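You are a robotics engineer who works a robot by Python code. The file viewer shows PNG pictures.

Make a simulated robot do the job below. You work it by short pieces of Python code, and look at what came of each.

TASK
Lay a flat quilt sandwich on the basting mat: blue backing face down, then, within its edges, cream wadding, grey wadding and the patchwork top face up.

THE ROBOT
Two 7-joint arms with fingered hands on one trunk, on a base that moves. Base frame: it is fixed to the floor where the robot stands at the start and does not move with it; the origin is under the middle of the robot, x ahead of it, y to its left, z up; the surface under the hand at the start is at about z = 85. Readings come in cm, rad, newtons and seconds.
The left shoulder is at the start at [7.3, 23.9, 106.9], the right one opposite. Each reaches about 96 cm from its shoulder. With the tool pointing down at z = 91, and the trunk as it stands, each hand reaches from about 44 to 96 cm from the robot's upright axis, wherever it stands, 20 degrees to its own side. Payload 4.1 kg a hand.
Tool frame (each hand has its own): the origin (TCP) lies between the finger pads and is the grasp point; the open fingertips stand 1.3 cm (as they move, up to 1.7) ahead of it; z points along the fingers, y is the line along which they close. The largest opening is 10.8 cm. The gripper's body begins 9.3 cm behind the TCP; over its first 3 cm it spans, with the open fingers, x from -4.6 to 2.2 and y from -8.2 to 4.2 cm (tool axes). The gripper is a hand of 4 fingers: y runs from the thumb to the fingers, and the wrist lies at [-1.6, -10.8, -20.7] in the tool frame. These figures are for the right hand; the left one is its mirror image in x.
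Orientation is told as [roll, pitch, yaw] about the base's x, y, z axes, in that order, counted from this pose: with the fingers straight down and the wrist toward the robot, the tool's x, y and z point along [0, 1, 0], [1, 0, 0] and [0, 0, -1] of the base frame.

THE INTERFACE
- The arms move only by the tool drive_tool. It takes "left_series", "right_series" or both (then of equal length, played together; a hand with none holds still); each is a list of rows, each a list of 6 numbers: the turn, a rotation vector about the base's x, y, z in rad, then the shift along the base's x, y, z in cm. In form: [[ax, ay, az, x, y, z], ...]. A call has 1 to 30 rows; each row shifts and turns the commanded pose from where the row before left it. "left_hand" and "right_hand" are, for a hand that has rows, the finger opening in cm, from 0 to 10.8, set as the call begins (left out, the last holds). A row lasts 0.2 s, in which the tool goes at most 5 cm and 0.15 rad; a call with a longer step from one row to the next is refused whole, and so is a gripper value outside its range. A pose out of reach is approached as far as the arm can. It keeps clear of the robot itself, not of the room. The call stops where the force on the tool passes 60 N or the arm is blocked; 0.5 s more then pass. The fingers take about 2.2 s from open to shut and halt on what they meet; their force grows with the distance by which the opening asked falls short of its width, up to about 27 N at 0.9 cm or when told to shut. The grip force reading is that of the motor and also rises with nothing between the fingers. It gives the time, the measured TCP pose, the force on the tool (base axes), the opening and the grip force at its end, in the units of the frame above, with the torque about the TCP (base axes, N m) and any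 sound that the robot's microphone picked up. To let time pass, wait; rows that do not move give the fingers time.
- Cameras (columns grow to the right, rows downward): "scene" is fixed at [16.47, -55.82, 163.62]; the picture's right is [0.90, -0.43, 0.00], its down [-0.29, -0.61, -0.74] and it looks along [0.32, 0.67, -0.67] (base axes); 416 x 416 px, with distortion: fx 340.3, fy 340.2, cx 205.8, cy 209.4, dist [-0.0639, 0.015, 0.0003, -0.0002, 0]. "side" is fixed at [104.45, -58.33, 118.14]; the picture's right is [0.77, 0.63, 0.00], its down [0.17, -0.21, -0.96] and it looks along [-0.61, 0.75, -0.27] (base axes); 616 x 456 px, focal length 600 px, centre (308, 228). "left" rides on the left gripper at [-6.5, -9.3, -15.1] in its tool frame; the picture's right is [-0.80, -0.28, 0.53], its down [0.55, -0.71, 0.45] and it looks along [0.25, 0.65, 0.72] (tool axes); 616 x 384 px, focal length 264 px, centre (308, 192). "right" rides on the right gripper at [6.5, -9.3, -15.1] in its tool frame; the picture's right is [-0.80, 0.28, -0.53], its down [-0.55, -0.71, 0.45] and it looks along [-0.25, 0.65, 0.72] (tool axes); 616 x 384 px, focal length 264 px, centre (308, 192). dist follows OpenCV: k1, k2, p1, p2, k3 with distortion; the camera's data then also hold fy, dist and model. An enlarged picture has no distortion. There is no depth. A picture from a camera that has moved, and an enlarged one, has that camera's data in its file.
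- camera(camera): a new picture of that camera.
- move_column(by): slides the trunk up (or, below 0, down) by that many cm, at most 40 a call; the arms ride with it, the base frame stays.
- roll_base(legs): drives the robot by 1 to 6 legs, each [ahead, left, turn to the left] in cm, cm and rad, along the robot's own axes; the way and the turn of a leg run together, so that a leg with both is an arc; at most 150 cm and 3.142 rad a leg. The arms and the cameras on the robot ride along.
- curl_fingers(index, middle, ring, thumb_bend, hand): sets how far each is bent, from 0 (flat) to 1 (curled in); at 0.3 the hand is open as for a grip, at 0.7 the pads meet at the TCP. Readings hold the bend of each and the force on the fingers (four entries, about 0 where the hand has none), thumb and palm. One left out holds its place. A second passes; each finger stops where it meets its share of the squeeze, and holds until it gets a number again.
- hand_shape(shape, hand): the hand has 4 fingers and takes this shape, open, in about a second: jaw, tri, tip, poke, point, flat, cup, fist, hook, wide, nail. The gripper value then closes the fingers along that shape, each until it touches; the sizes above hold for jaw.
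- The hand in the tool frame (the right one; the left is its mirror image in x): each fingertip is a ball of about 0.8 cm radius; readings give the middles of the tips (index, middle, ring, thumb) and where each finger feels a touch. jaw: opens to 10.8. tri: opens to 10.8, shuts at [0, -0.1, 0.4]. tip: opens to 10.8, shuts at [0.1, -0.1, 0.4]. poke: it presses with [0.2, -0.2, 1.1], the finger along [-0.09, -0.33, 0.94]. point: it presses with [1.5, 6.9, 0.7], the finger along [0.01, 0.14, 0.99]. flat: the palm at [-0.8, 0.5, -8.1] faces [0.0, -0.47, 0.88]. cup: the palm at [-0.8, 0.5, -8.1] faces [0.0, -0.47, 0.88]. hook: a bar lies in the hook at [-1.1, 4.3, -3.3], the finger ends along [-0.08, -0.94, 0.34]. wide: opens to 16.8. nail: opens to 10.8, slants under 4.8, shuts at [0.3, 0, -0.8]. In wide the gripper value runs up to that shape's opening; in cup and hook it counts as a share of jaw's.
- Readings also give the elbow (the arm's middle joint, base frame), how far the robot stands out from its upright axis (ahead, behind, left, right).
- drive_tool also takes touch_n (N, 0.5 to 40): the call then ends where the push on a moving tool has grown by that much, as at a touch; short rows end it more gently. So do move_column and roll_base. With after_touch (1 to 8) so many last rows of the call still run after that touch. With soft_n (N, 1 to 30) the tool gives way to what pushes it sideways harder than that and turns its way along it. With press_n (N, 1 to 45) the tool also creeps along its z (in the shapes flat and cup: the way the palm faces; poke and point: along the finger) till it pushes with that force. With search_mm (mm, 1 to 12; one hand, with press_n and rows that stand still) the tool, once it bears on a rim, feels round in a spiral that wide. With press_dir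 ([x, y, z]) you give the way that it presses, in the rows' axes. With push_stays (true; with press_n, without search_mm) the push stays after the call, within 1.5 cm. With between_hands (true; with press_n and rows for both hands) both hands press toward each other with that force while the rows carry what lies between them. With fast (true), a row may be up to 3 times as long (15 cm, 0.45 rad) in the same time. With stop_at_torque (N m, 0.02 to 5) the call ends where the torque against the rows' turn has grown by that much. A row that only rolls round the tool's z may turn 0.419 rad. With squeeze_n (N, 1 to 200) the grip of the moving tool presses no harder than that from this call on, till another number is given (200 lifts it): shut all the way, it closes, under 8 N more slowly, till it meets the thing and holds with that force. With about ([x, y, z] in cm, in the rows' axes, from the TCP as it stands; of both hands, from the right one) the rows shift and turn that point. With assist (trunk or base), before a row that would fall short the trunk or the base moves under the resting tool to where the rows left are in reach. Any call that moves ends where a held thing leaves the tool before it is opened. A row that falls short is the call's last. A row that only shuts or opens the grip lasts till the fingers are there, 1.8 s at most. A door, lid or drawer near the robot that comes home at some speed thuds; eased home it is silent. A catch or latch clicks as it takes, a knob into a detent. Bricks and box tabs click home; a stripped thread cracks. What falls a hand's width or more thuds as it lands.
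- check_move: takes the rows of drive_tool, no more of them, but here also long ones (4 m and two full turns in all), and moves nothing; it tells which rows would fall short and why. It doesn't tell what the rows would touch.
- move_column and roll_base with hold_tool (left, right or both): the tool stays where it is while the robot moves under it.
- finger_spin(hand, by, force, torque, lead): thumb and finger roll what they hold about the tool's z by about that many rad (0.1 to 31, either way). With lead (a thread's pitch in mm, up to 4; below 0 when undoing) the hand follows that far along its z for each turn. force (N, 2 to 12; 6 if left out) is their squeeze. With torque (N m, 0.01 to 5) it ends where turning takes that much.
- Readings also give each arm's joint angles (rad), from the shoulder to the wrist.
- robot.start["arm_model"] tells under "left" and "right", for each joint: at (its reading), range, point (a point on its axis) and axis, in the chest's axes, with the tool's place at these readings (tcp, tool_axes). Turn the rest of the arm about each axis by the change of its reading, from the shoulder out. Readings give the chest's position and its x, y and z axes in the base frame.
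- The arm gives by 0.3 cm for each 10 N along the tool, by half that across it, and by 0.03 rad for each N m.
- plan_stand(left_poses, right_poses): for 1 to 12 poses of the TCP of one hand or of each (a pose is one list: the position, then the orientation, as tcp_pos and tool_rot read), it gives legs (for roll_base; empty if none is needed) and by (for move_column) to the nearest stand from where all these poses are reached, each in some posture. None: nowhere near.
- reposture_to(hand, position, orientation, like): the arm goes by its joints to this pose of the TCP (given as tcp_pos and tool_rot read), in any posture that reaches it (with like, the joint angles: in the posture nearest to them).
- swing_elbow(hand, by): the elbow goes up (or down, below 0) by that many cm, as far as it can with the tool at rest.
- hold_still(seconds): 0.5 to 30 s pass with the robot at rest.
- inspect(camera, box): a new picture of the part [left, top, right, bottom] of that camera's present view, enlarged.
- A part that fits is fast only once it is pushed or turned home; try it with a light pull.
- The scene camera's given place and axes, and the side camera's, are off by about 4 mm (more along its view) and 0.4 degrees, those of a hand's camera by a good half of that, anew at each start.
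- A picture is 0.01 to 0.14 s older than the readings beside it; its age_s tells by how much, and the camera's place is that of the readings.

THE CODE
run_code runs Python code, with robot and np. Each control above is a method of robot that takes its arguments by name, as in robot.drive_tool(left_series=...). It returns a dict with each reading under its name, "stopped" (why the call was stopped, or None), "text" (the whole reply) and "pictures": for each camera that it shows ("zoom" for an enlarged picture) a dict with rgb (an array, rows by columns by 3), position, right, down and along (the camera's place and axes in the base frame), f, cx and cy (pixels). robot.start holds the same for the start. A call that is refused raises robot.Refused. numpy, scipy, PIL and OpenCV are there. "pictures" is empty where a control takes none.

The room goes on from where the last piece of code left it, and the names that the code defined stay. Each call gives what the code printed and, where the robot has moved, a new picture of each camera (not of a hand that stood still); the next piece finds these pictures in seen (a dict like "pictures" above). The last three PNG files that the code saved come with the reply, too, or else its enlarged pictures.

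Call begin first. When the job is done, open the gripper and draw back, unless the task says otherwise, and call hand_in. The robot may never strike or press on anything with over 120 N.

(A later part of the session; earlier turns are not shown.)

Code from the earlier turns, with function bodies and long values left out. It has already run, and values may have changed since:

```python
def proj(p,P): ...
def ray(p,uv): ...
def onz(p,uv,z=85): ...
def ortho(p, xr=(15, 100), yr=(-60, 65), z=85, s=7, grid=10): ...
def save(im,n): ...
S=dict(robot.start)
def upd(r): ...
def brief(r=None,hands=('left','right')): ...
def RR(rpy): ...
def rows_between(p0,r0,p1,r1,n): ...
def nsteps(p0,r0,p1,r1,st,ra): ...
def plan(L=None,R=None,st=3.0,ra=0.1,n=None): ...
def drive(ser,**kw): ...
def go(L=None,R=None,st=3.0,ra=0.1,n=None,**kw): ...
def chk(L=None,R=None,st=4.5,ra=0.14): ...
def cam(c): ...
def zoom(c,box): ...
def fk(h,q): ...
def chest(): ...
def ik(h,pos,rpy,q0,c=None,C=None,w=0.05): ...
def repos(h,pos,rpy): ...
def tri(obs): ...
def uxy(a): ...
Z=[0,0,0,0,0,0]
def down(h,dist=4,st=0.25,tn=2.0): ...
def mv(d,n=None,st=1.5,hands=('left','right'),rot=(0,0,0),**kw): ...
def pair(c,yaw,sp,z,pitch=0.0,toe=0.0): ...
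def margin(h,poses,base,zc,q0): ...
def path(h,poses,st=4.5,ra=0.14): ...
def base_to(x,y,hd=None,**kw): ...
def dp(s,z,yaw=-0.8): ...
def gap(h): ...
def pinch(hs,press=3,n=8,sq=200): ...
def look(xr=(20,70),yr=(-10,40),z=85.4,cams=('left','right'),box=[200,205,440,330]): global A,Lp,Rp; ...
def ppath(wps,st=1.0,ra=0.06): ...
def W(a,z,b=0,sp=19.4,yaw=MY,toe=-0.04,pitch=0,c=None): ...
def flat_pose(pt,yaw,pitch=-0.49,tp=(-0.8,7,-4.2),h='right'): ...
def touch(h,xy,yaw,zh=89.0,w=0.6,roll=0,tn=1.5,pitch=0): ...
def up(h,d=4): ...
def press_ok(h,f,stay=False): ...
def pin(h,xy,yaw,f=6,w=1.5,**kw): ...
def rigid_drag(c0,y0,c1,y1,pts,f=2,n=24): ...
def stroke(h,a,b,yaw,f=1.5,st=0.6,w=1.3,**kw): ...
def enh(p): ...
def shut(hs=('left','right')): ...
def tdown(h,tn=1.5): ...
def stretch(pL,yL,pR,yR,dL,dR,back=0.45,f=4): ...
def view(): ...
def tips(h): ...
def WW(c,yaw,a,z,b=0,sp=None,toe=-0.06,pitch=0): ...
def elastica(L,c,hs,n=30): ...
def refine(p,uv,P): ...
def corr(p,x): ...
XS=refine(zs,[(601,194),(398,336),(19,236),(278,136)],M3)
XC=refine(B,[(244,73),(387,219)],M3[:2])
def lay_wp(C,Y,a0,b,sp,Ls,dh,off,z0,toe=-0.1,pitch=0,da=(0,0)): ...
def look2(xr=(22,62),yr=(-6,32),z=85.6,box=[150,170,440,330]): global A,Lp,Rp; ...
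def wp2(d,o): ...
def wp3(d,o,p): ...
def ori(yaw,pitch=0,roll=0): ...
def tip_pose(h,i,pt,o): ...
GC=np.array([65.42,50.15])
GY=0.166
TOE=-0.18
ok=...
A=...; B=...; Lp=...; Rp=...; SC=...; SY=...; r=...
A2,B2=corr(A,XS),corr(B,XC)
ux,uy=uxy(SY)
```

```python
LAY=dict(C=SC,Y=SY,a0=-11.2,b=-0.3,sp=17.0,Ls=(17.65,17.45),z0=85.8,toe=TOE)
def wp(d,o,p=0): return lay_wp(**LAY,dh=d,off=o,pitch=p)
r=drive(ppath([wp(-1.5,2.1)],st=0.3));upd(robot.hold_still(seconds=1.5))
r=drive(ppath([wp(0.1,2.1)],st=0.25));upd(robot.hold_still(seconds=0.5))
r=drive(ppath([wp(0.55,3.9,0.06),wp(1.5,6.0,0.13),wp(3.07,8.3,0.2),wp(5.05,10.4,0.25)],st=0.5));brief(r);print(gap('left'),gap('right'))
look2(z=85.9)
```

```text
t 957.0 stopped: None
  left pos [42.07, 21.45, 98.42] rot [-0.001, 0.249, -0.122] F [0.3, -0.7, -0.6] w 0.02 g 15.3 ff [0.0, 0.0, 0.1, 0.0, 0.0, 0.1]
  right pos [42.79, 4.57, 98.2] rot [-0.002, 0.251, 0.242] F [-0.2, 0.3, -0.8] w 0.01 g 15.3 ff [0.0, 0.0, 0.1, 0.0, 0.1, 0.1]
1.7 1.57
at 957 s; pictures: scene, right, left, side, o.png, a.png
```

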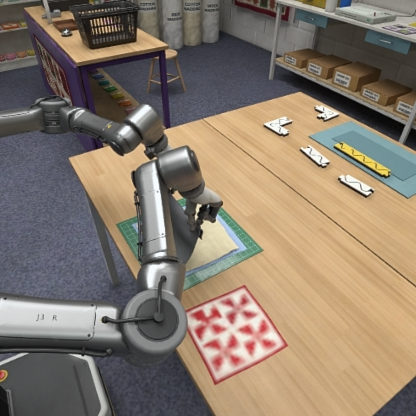

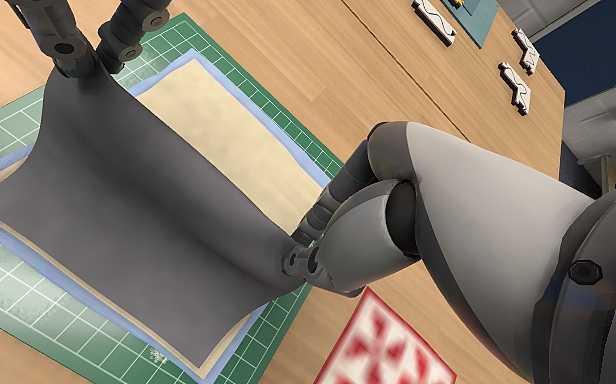

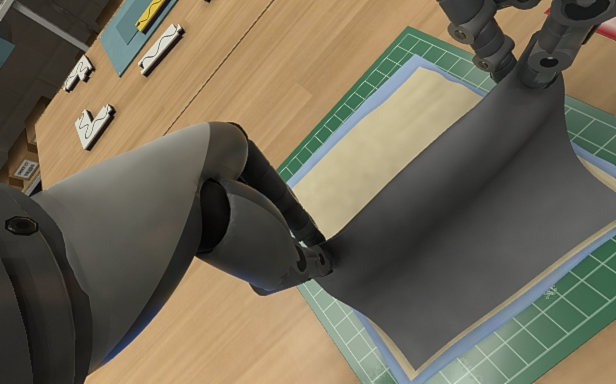

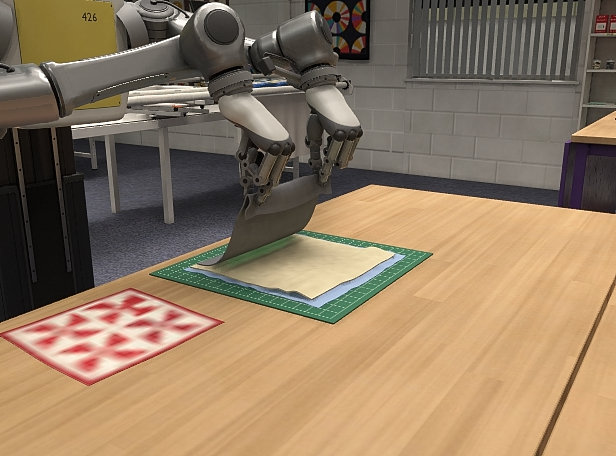

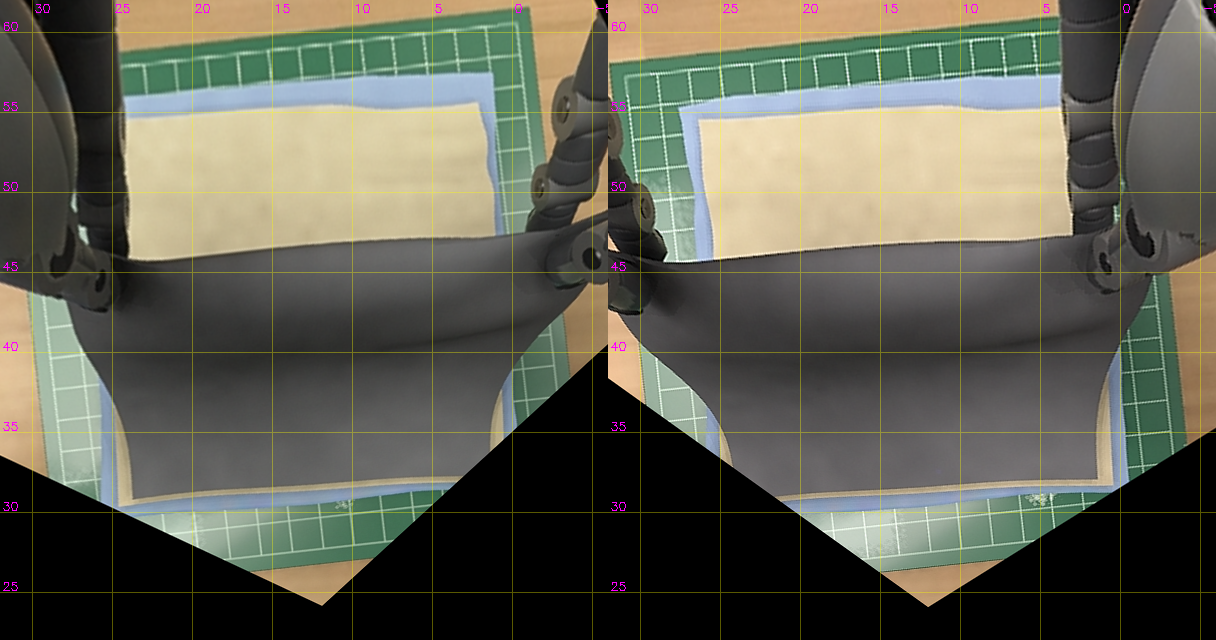

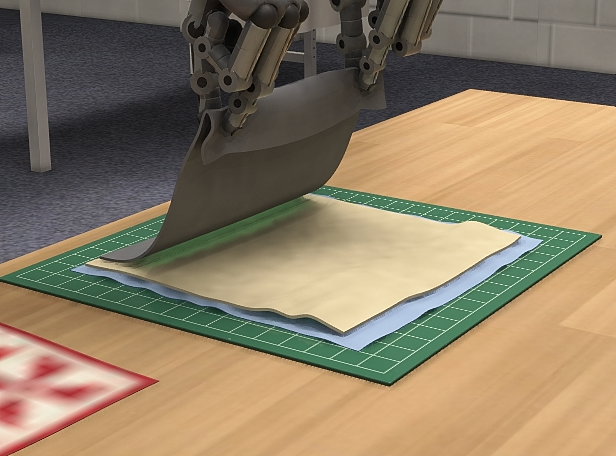

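```python
r=drive(ppath([wp(5.05,11.5,0.25)],st=0.25));brief(r);print(gap('left'),gap('right'))
look2(z=85.9)
```

```text
t 958.9 stopped: None
  left pos [43.07, 21.46, 98.43] rot [-0.001, 0.249, -0.122] F [-0.1, -0.7, 0.5] w 0.02 g 15.1 ff [0.0, 0.0, 0.0, 0.1, 0.0, 0.0]
  right pos [44.01, 4.41, 98.21] rot [-0.002, 0.251, 0.24] F [-0.4, 0.7, 0.6] w 0.01 g 15.1 ff [0.0, 0.1, 0.0, 0.0, 0.1, 0.0]
1.7 1.57
at 959 s; pictures: scene, right, left, side, o.png, a.png
```

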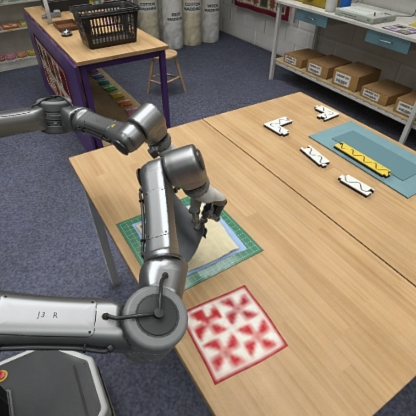

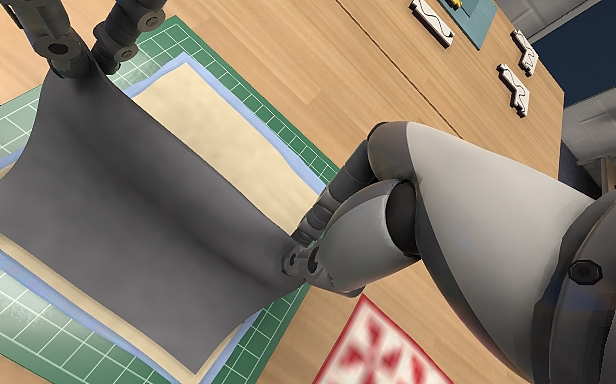

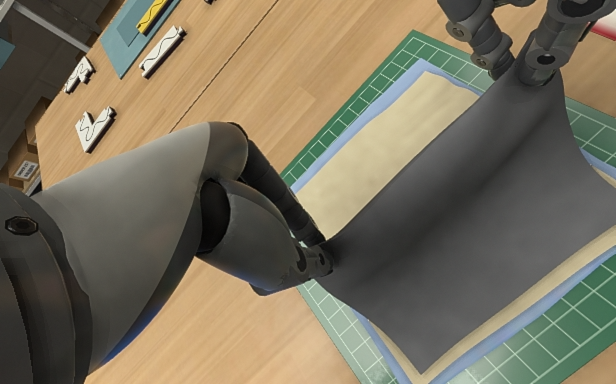

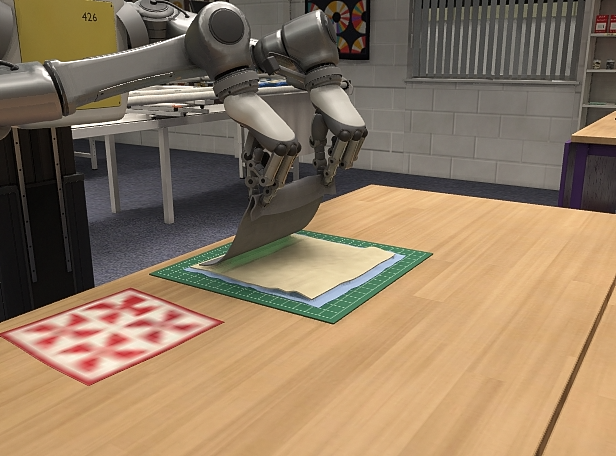

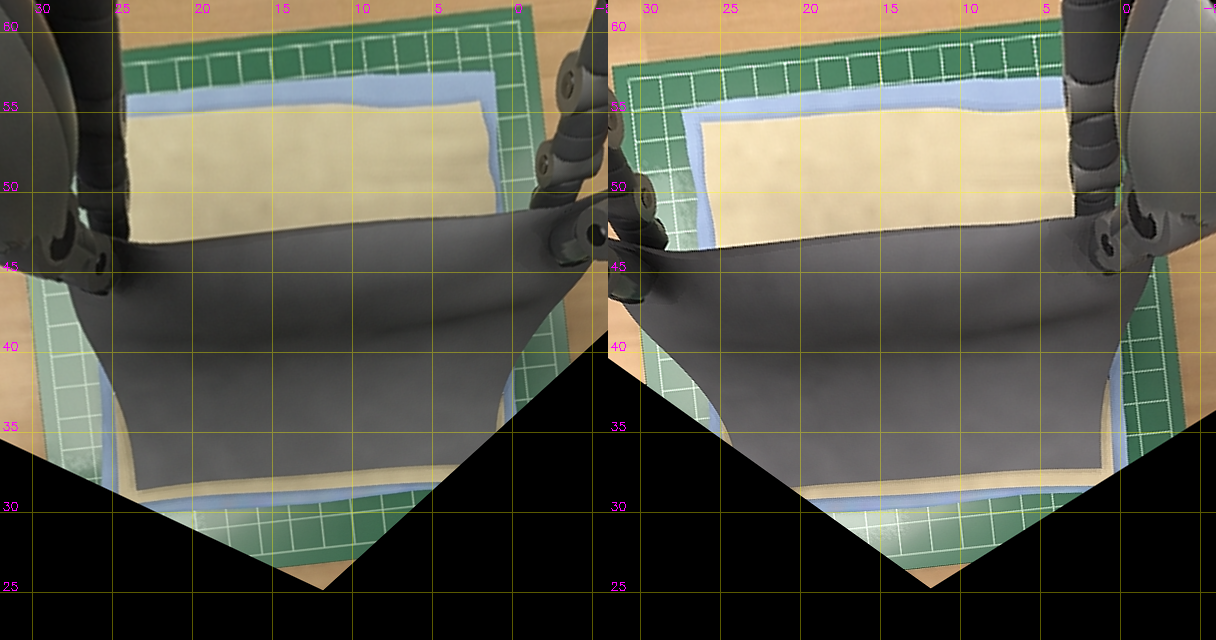

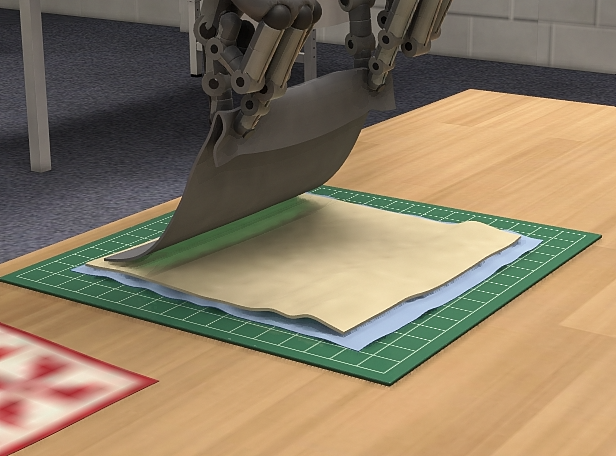

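```python
LAY['b']=-0.1
r=drive(ppath([wp(7.3,12.7,0.15),wp(9.6,14.0,-0.05),wp(12.3,15.0,-0.35)],st=0.5,ra=0.04));brief(r);print(gap('left'),gap('right'))
look2(z=85.9,box=[180,180,430,330])
```

```text
t 963.5 stopped: None
  left pos [46.32, 22.03, 91.2] rot [0.004, -0.348, -0.119] F [-0.4, -0.1, -1.3] w 0.02 g 15.0 ff [0.0, 0.1, 0.0, 0.1, 0.0, 0.0]
  right pos [47.39, 4.95, 91.12] rot [0.001, -0.358, 0.242] F [0.3, -1.7, 4.0] w 0.01 g 15.8 ff [0.1, 0.1, 0.0, 0.0, 0.0, 0.0]
1.79 1.86
at 964 s; pictures: scene, right, left, side, o.png, a.png
```

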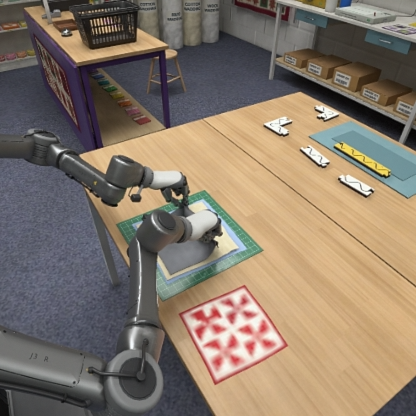

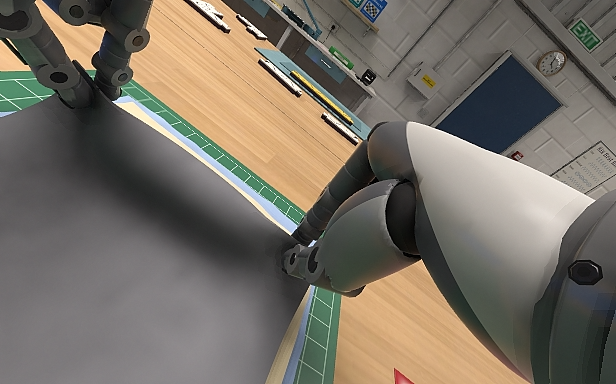

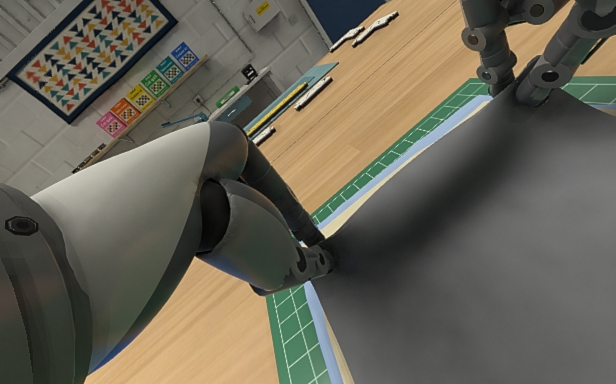

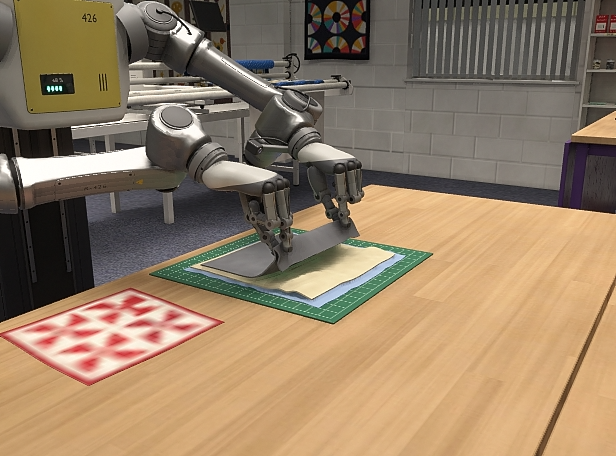

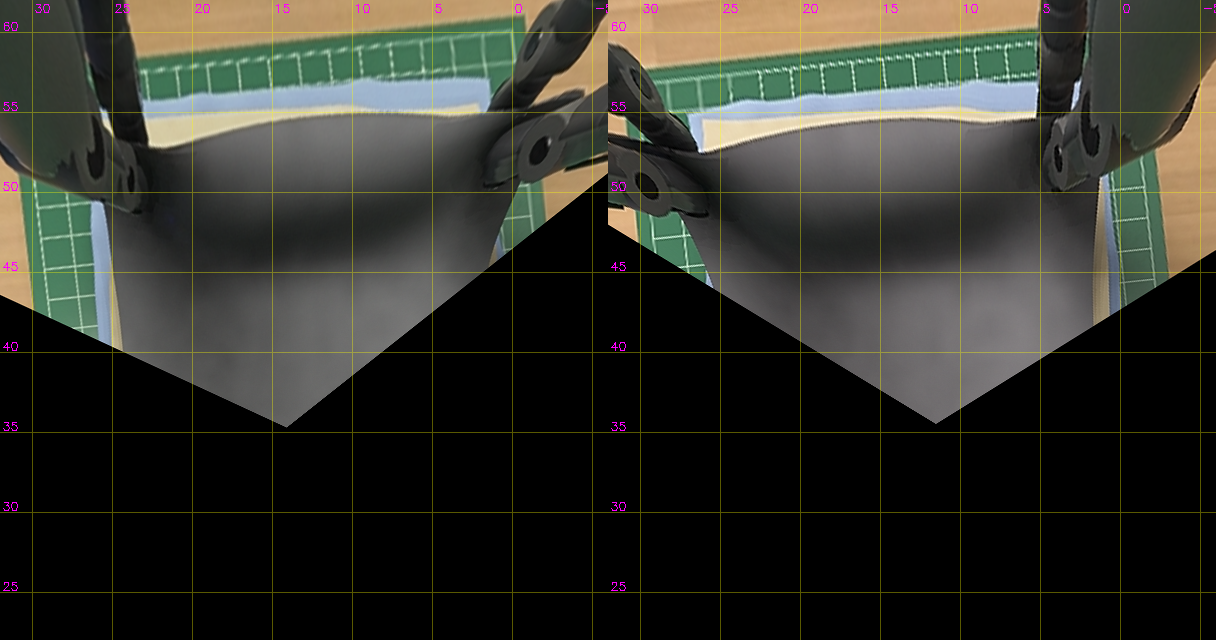

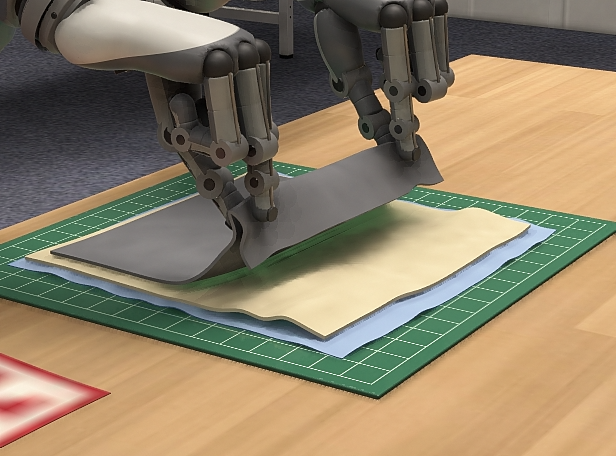

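```python
r=upd(robot.hold_still(seconds=1));brief(r);print(S['left_elbow'],S['right_elbow'])
ux,uy=uxy(SY)
row=[0,0,0,*(0.45*ux),0.15]
r=upd(robot.drive_tool(left_series=[row]*7,right_series=[row]*7,left_hand=7,right_hand=7,squeeze_n=200));brief(r)
r=mv([0,0,5],st=1)
view()
```

```text
t 964.7 stopped: None
  left pos [46.33, 22.1, 91.13] rot [0.002, -0.348, -0.119] F [0.1, -0.2, 0.4] w 0.02 g 15.2 ff [0.0, 0.0, 0.0, 0.1, 0.1, 0.0]
  right pos [47.38, 4.97, 91.1] rot [0.003, -0.357, 0.24] F [0.4, -0.6, -1.0] w 0.01 g 14.4 ff [0.0, 0.0, 0.0, 0.1, 0.1, 0.0]
[9.21, 52.99, 104.58] [13.86, -29.85, 103.03]
t 966.5 stopped: None
  left pos [49.54, 22.37, 91.96] rot [0.002, -0.348, -0.119] F [-0.4, 0.2, -0.4] w 7.1 g 0.1 ff [0.0, 0.0, 0.1, 0.0, 0.0, 0.0]
  right pos [50.78, 5.3, 92.05] rot [0.003, -0.357, 0.24] F [0.0, 0.5, -1.1] w 7.23 g 0.0 ff [0.0, 0.0, 0.0, 0.1, 0.1, 0.0]
at 970 s; pictures: scene, right, left, side, o.png, a.png
```

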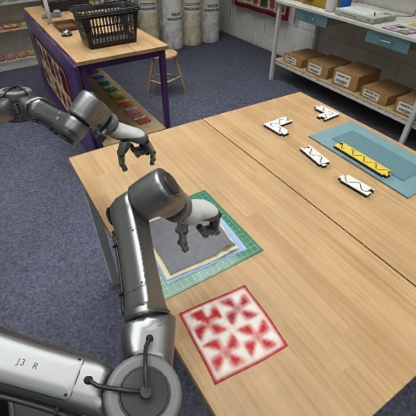

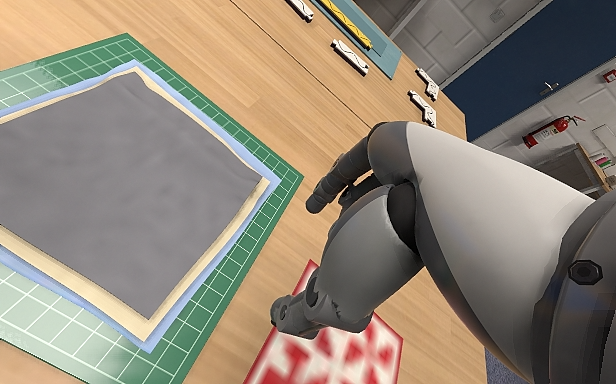

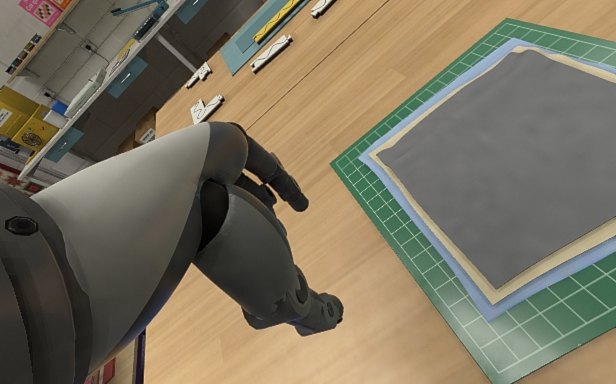

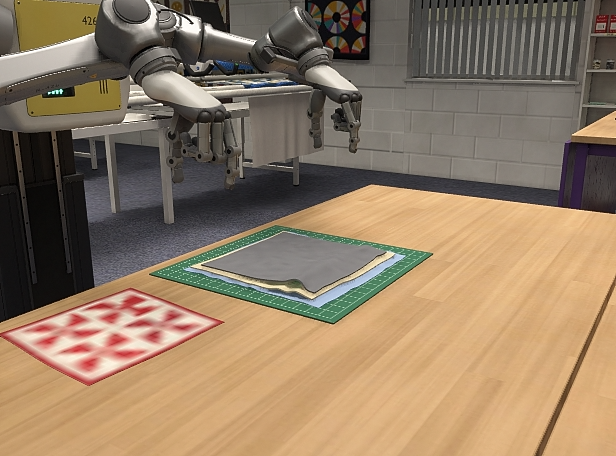

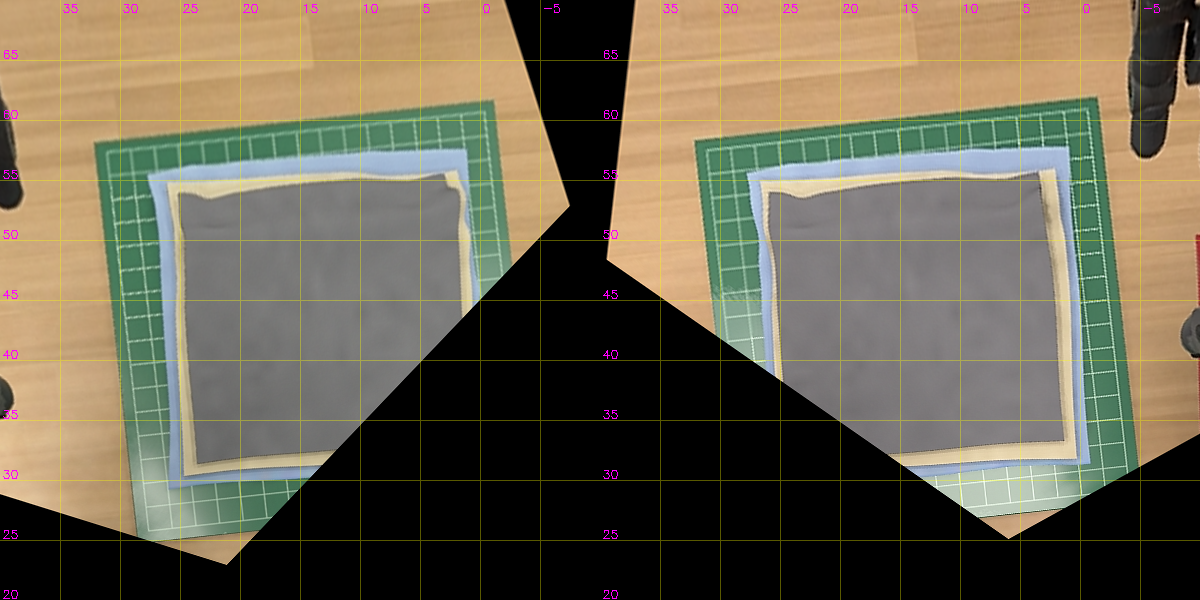

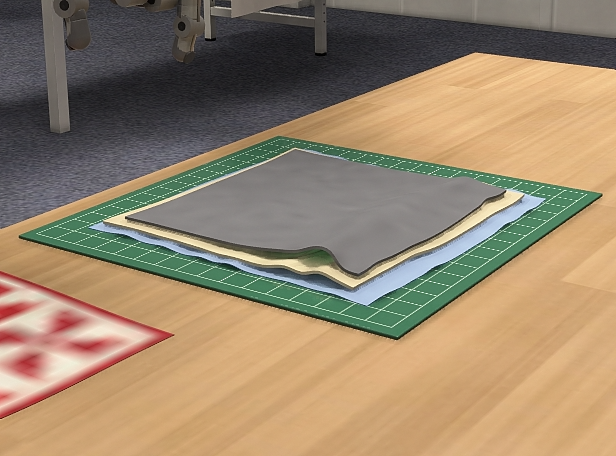

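```python
shut()
go(L=([52,10,98],[0,0,-0.8]),R=([35,0,98],[0,0,0.4]),st=2.5,ra=0.12)
stretch([53.9,4.7],-0.8,[36,3.2],0.4,1.0,0.0,back=0.12,f=3)
def pat(h,xy,yaw,f=5):
    key='L' if h=='left' else 'R'
    go(**{key:([*xy,90],[0,0,yaw])},st=2,ra=0.1);tdown(h)
    upd(robot.drive_tool(**{h+'_series':[Z]*8},press_n=f));brief(None,(h,));mv([0,0,0.8],n=4,hands=(h,));up(h,3)
go(L=([46,22,98],[0,0,-0.3]),st=2.5,ra=0.12)
pat('right',[52.0,3.9],0.1)
view()
```

```text
t 993.4 stopped: None
  left pos [54.91, 4.91, 87.07] rot [-0.003, 0.003, -0.799] F [-1.6, 0.1, 1.9] w 0.0 g 15.0 ff [0.0, 0.1, 0.1, 0.0, 0.0, 0.0]
  right pos [35.94, 2.95, 86.99] rot [-0.003, 0.007, 0.403] F [0.1, 1.0, 3.1] w 0.01 g 14.7 ff [0.1, 0.1, 0.1, 0.0, 0.0, 0.1]
t 995.1 stopped: None
  left pos [54.86, 4.92, 87.05] rot [0.002, 0.003, -0.799] F [0.0, -1.4, 2.5] w 0.0 g 15.0 ff [0.0, 0.0, 0.1, 0.1, 0.0, 0.0]
  right pos [36.31, 3.01, 87.08] rot [-0.003, 0.007, 0.403] F [0.0, -0.2, 1.8] w 0.01 g 15.0 ff [0.1, 0.0, 0.1, 0.0, 0.1, 0.0]
t 1009.3 stopped: None
  right pos [51.83, 3.98, 87.0] rot [-0.005, 0.0, 0.101] F [0.9, -1.3, 5.7] w 0.01 g 15.3 ff [0.1, 0.0, 0.0, 0.1, 0.0, 0.0]
at 1015 s; pictures: scene, right, left, side, o.png, a.png
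```

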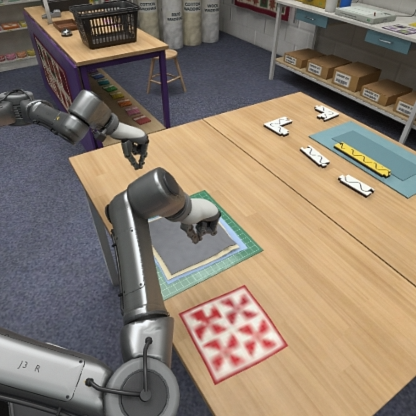

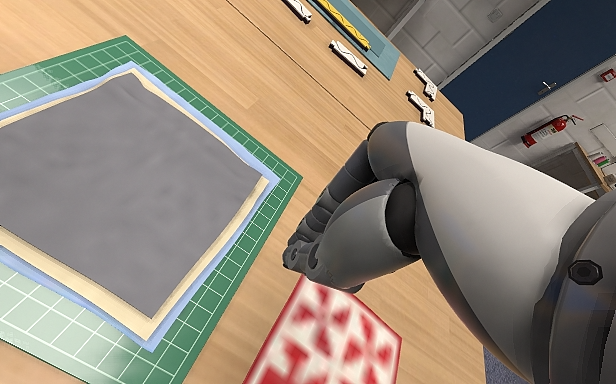

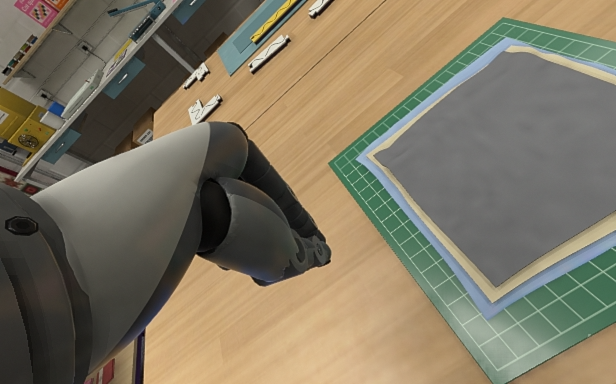

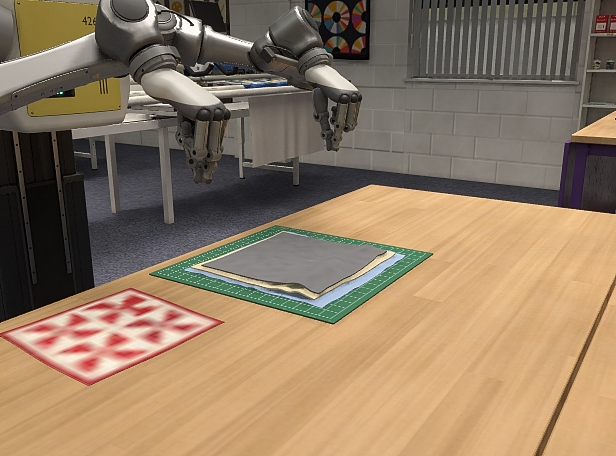

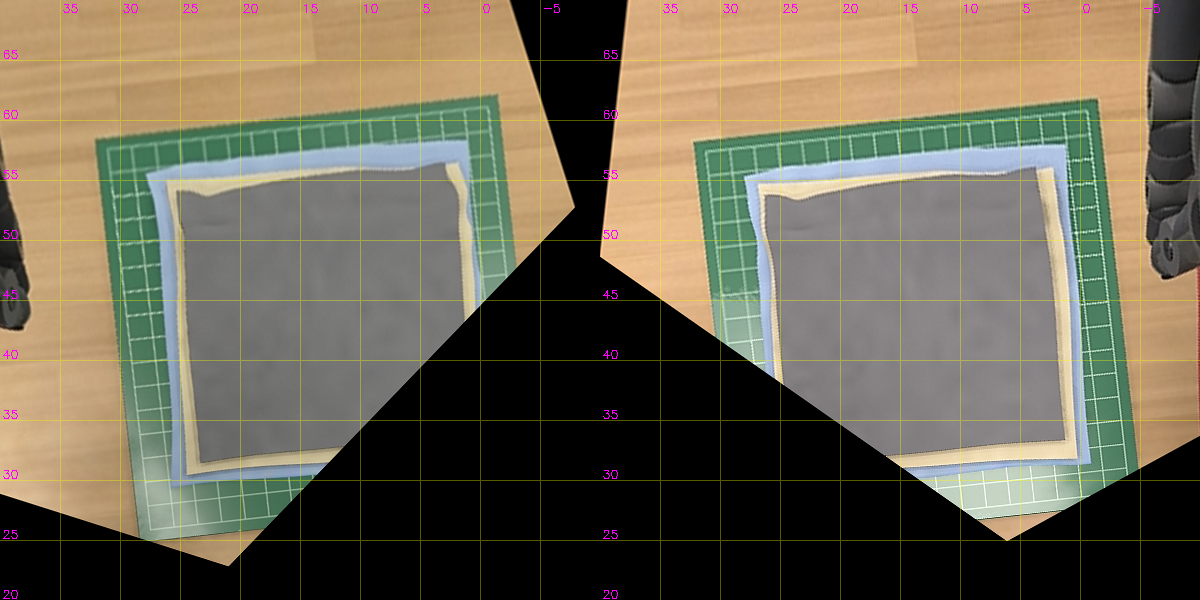

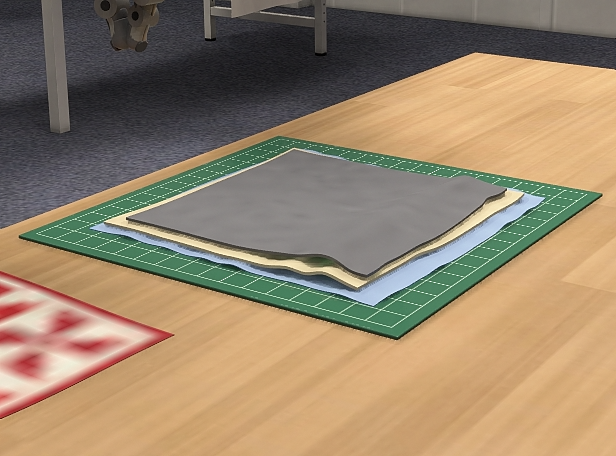

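```python
GREY=None
look(xr=(26,62),yr=(-4,32),z=86.1,box=[140,210,440,330]);import shutil;shutil.copy('o.png','g.png')
r=go(L=([38,24,104],[0,0,0.0]),R=([39,-3,104],[0,0,0.1]),st=2.5,ra=0.12)
base_to(-24,-20,0.02)
r=go(L=([36,-7,101],[0,0,0.0]),R=([36.5,-33,101],[0,0,0.05]),st=2.5,ra=0.12,left_hand=3.7,right_hand=3.7,squeeze_n=200);brief(r)
Lp=cam('left');Rp=cam('right');save(np.hstack([ortho(p,(24,56),(-36,-4),z=85.1,s=16,grid=5) for p in (Lp,Rp)]),'o.png')
```

```text
[-24.08, -19.6, 0.022] None
t 1020.6 stopped: None
  left pos [36.04, -6.96, 101.06] rot [0.003, -0.002, -0.002] F [-0.5, 0.5, 0.5] w 3.47 g 0.1 ff [0.1, 0.0, 0.1, 0.0, 0.1, 0.0]
  right pos [36.43, -33.12, 100.86] rot [0.004, 0.0, 0.051] F [0.7, 0.0, 1.2] w 3.43 g 0.0 ff [0.0, 0.0, 0.1, 0.0, 0.0, 0.0]
at 1021 s; pictures: scene, right, left, side, a.png, g.png, o.png
```

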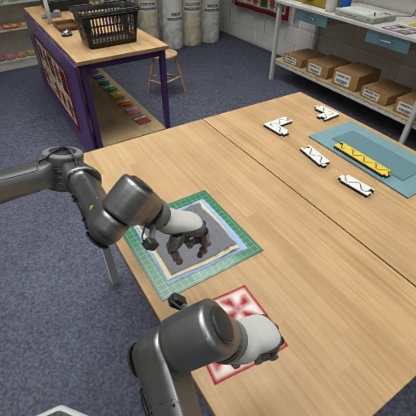

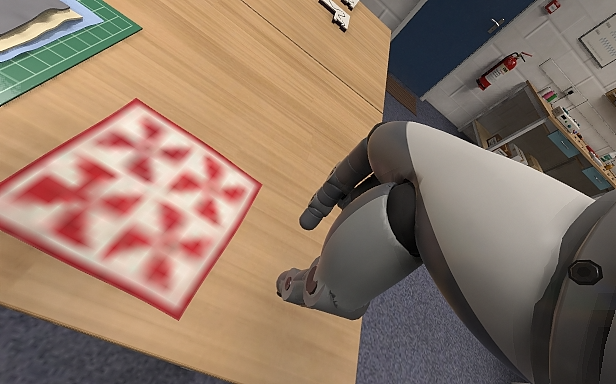

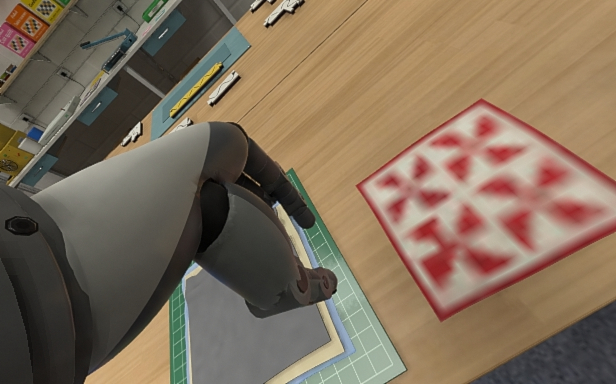

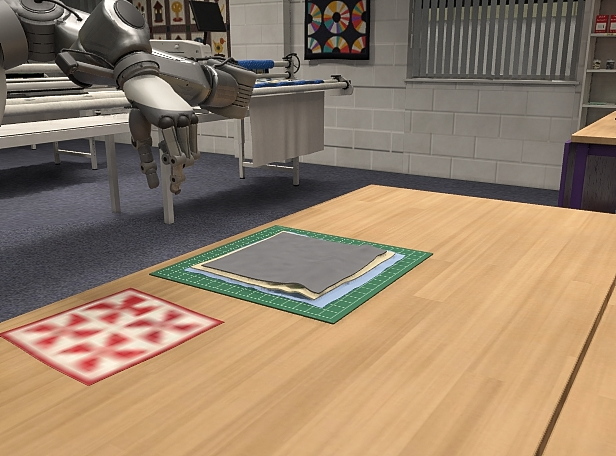

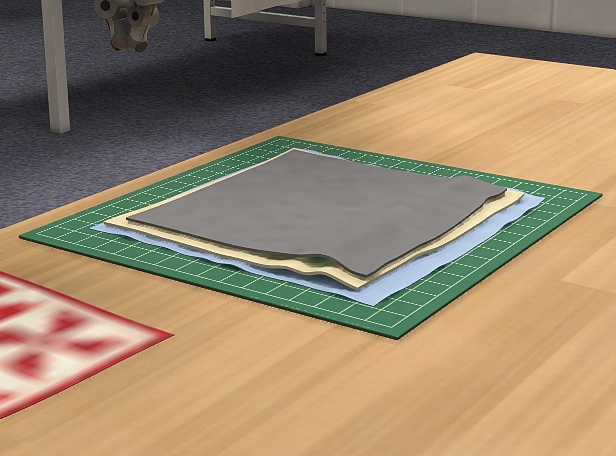

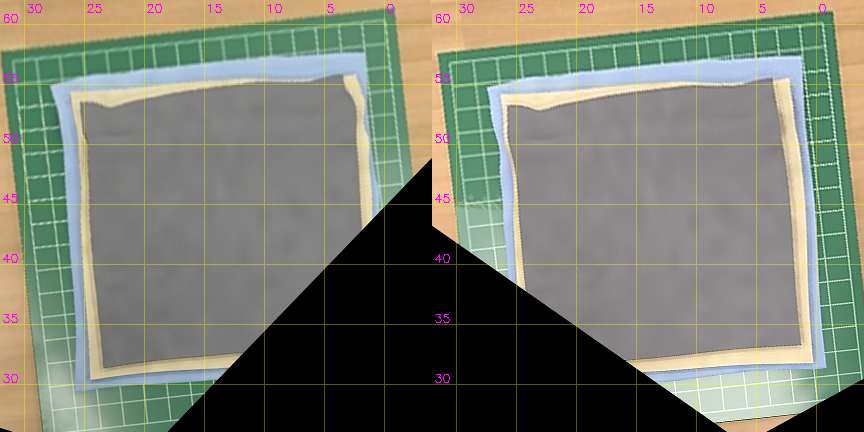

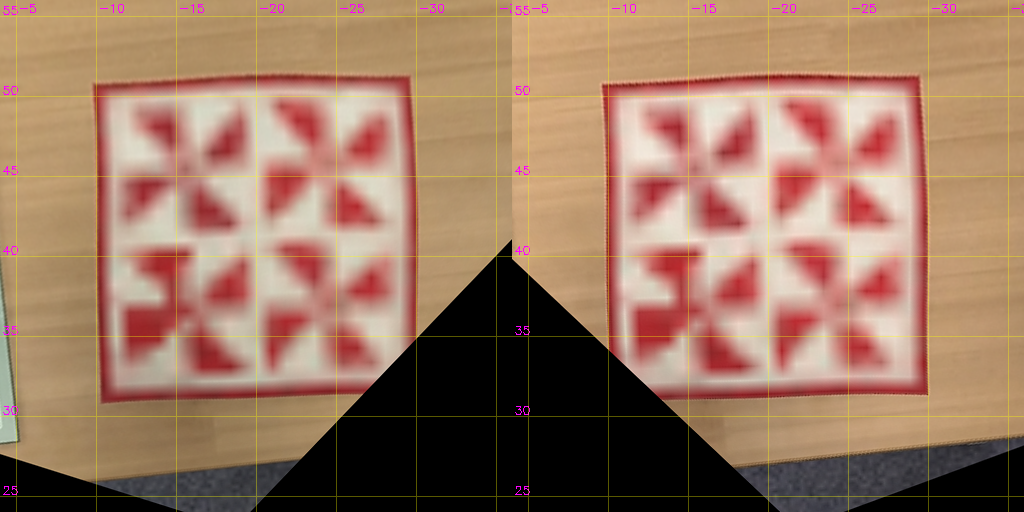

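```python
TC=np.array([41.1,-19.88]);TY=0.027;SP=15.2;TOE=-0.25
print(robot.check_move(**ppath([WW(TC,TY,6.85,86.4,toe=TOE)],st=4.5))['text'])
r=drive(ppath([WW(TC,TY,6.85,90,toe=TOE)],st=2),left_hand=3.8,right_hand=3.8)
r=drive(ppath([WW(TC,TY,6.85,88,toe=TOE)],st=0.5));brief(r)
a0=zoom('scene',[130,200,330,400])
tdown('left');r=tdown('right');brief(r);print(tips('left'),tips('right'))
pinch(('left','right'),press=3.5,sq=15,n=10)
r=mv([-0.5,0,5],st=0.7);brief(r);print(gap('left'),gap('right'))
a=zoom('side',[20,220,260,400])
```

```text
every row is in reach
left fingertips at the last pose, as now bent (base frame): [[50.3, -12.7, 86.1], [47.6, -11.2, 91.6], [47.6, -9.3, 92.5], [45.3, -11.4, 86.2]]
right fingertips at the last pose, as now bent (base frame): [[50.6, -26.5, 86.1], [47.8, -28.2, 91.7], [48.1, -30.0, 92.5], [45.6, -28.1, 86.2]]
t 1024.5 stopped: None
  left pos [47.63, -12.27, 88.09] rot [0.004, -0.003, -0.218] F [0.5, 0.9, -0.5] w 3.75 g 0.1 ff [0.1, 0.1, 0.0, 0.0, 0.0, 0.0]
  right pos [48.05, -27.35, 87.88] rot [-0.002, 0.0, 0.276] F [0.6, -0.1, 0.2] w 3.82 g 0.0 ff [0.1, 0.0, 0.1, 0.0, 0.1, 0.1]
t 1028.9 stopped: stopped in row 8 (right hand): the force on the tool changed by as much as was asked; the commanded pose now lies on the row's line, as far along as the tool got
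  left pos [47.86, -12.21, 86.34] rot [0.002, -0.003, -0.218] F [-0.4, 0.2, -0.1] w 3.88 g 0.0 ff [0.1, 0.0, 0.1, 0.0, 0.1, 0.0]
  right pos [48.15, -27.44, 86.36] rot [-0.002, 0.0, 0.276] F [-0.6, 0.0, 0.5] w 3.9 g 0.1 ff [0.0, 0.1, 0.1, 0.0, 0.0, 0.1]
[array([ 50.47, -12.81,  85.92]), array([ 45.24, -11.36,  85.96])] [array([ 50.62, -26.8 ,  85.97]), array([ 45.59, -28.3 ,  86.01])]
t 1030.2 stopped: None
  left pos [47.68, -12.3, 86.18] rot [0.004, -0.003, -0.218] F [-0.2, 0.0, 2.2] w 3.44 g 3.4 ff [0.0, 0.0, 0.0, 0.1, 0.0, 0.1]
  right pos [48.18, -27.4, 86.33] rot [-0.002, 0.0, 0.276] F [-0.3, -1.0, 2.0] w 4.03 g 0.1 ff [0.4, 0.0, 0.0, 0.0, 0.0, 0.1]
t 1031.4 stopped: stopped in row 1 (right hand): the held thing left the tool; the commanded pose is now the measured one
  left pos [47.68, -12.2, 86.23] rot [0.002, -0.005, -0.218] F [0.0, -0.4, 1.0] w 1.44 g 14.9 ff [0.1, 0.0, 0.0, 0.0, 0.2, 0.0]
  right pos [48.15, -27.39, 86.37] rot [-0.002, -0.003, 0.275] F [0.9, 0.5, 4.9] w 1.43 g 0.1 ff [1.6, 0.0, 0.0, 0.1, 0.0, 0.0]
left gap 1.49 [-0.18, 0.68, 0.2] [-0.08, -0.81, 0.13]
right gap 2.76 [0.13, 1.37, 0.39] [0.03, -1.39, 0.4]
t 1033.6 stopped: None
  left pos [47.21, -12.29, 91.05] rot [0.004, -0.003, -0.218] F [0.0, -0.4, -0.6] w 0.87 g 14.9 ff [0.1, 0.1, 0.1, 0.0, 0.0, 0.0]
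  right pos [47.6, -27.36, 91.1] rot [-0.002, -0.001, 0.275] F [0.4, -0.8, -0.1] w 0.0 g 15.0 ff [0.0, 0.1, 0.0, 0.0, 0.1, 0.1]
1.51 1.13
at 1034 s; pictures: scene, right, left, side, 714_zoom.png, 720_zoom.png
```

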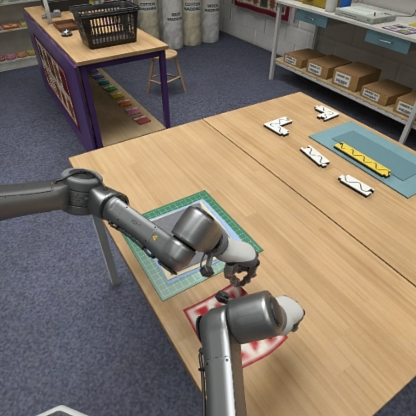

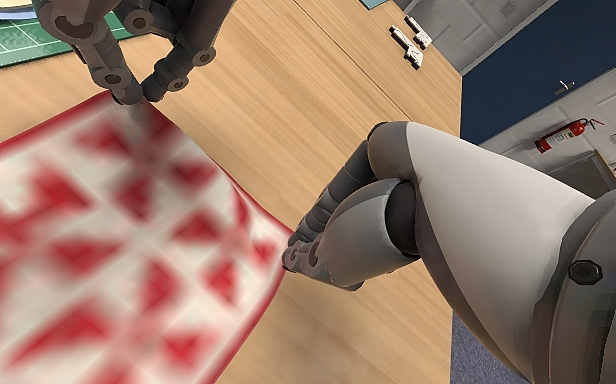

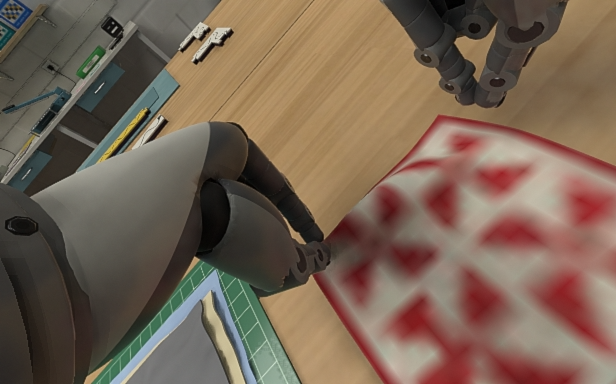

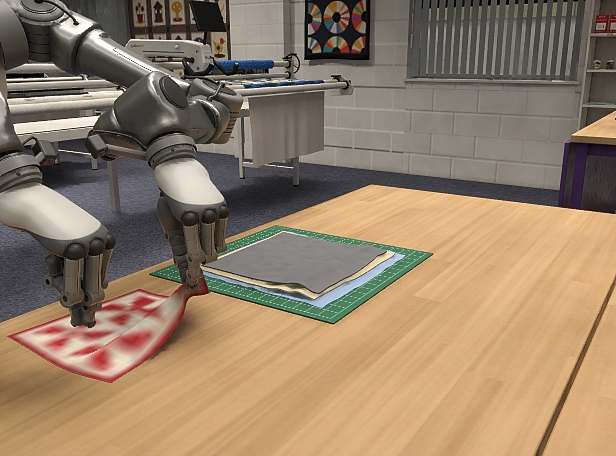

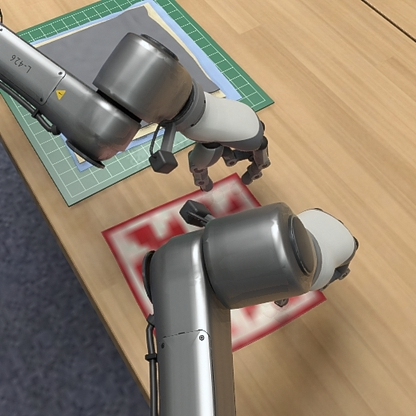

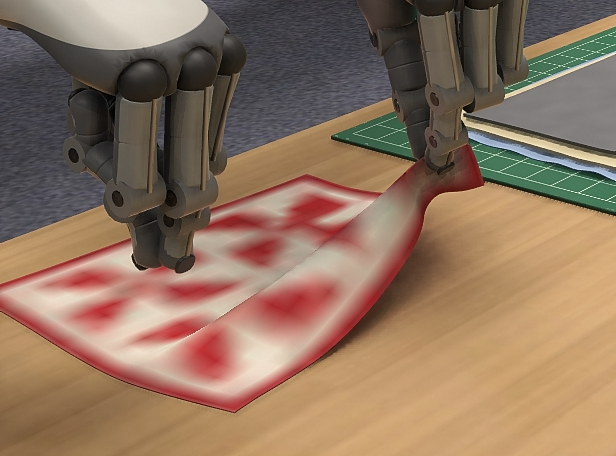

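```python
a=zoom('right',[80,50,200,130]);b=zoom('side',[160,255,230,315])
r=mv([0.5,0,-4.4],st=0.6,hands=('left',));brief(r,('left',));print(gap('left'))
r=go(R=([44,-31,94],[0,0,0.2]),st=1.5,right_hand=4.0,squeeze_n=200)
Lp=cam('left');Rp=cam('right');save(np.hstack([ortho(p,(24,56),(-36,-4),z=85.1,s=16,grid=5) for p in (Lp,Rp)]),'o.png');save(a['rgb'],'a.png');save(b['rgb'],'b.png')
```

```text
t 1036.0 stopped: None
  left pos [47.73, -12.23, 86.73] rot [0.002, -0.003, -0.218] F [0.7, -0.8, 0.3] w 0.87 g 14.7 ff [0.0, 0.0, 0.0, 0.1, 0.0, 0.1]
1.51
at 1037 s; pictures: scene, right, left, side, o.png, a.png, b.png
```

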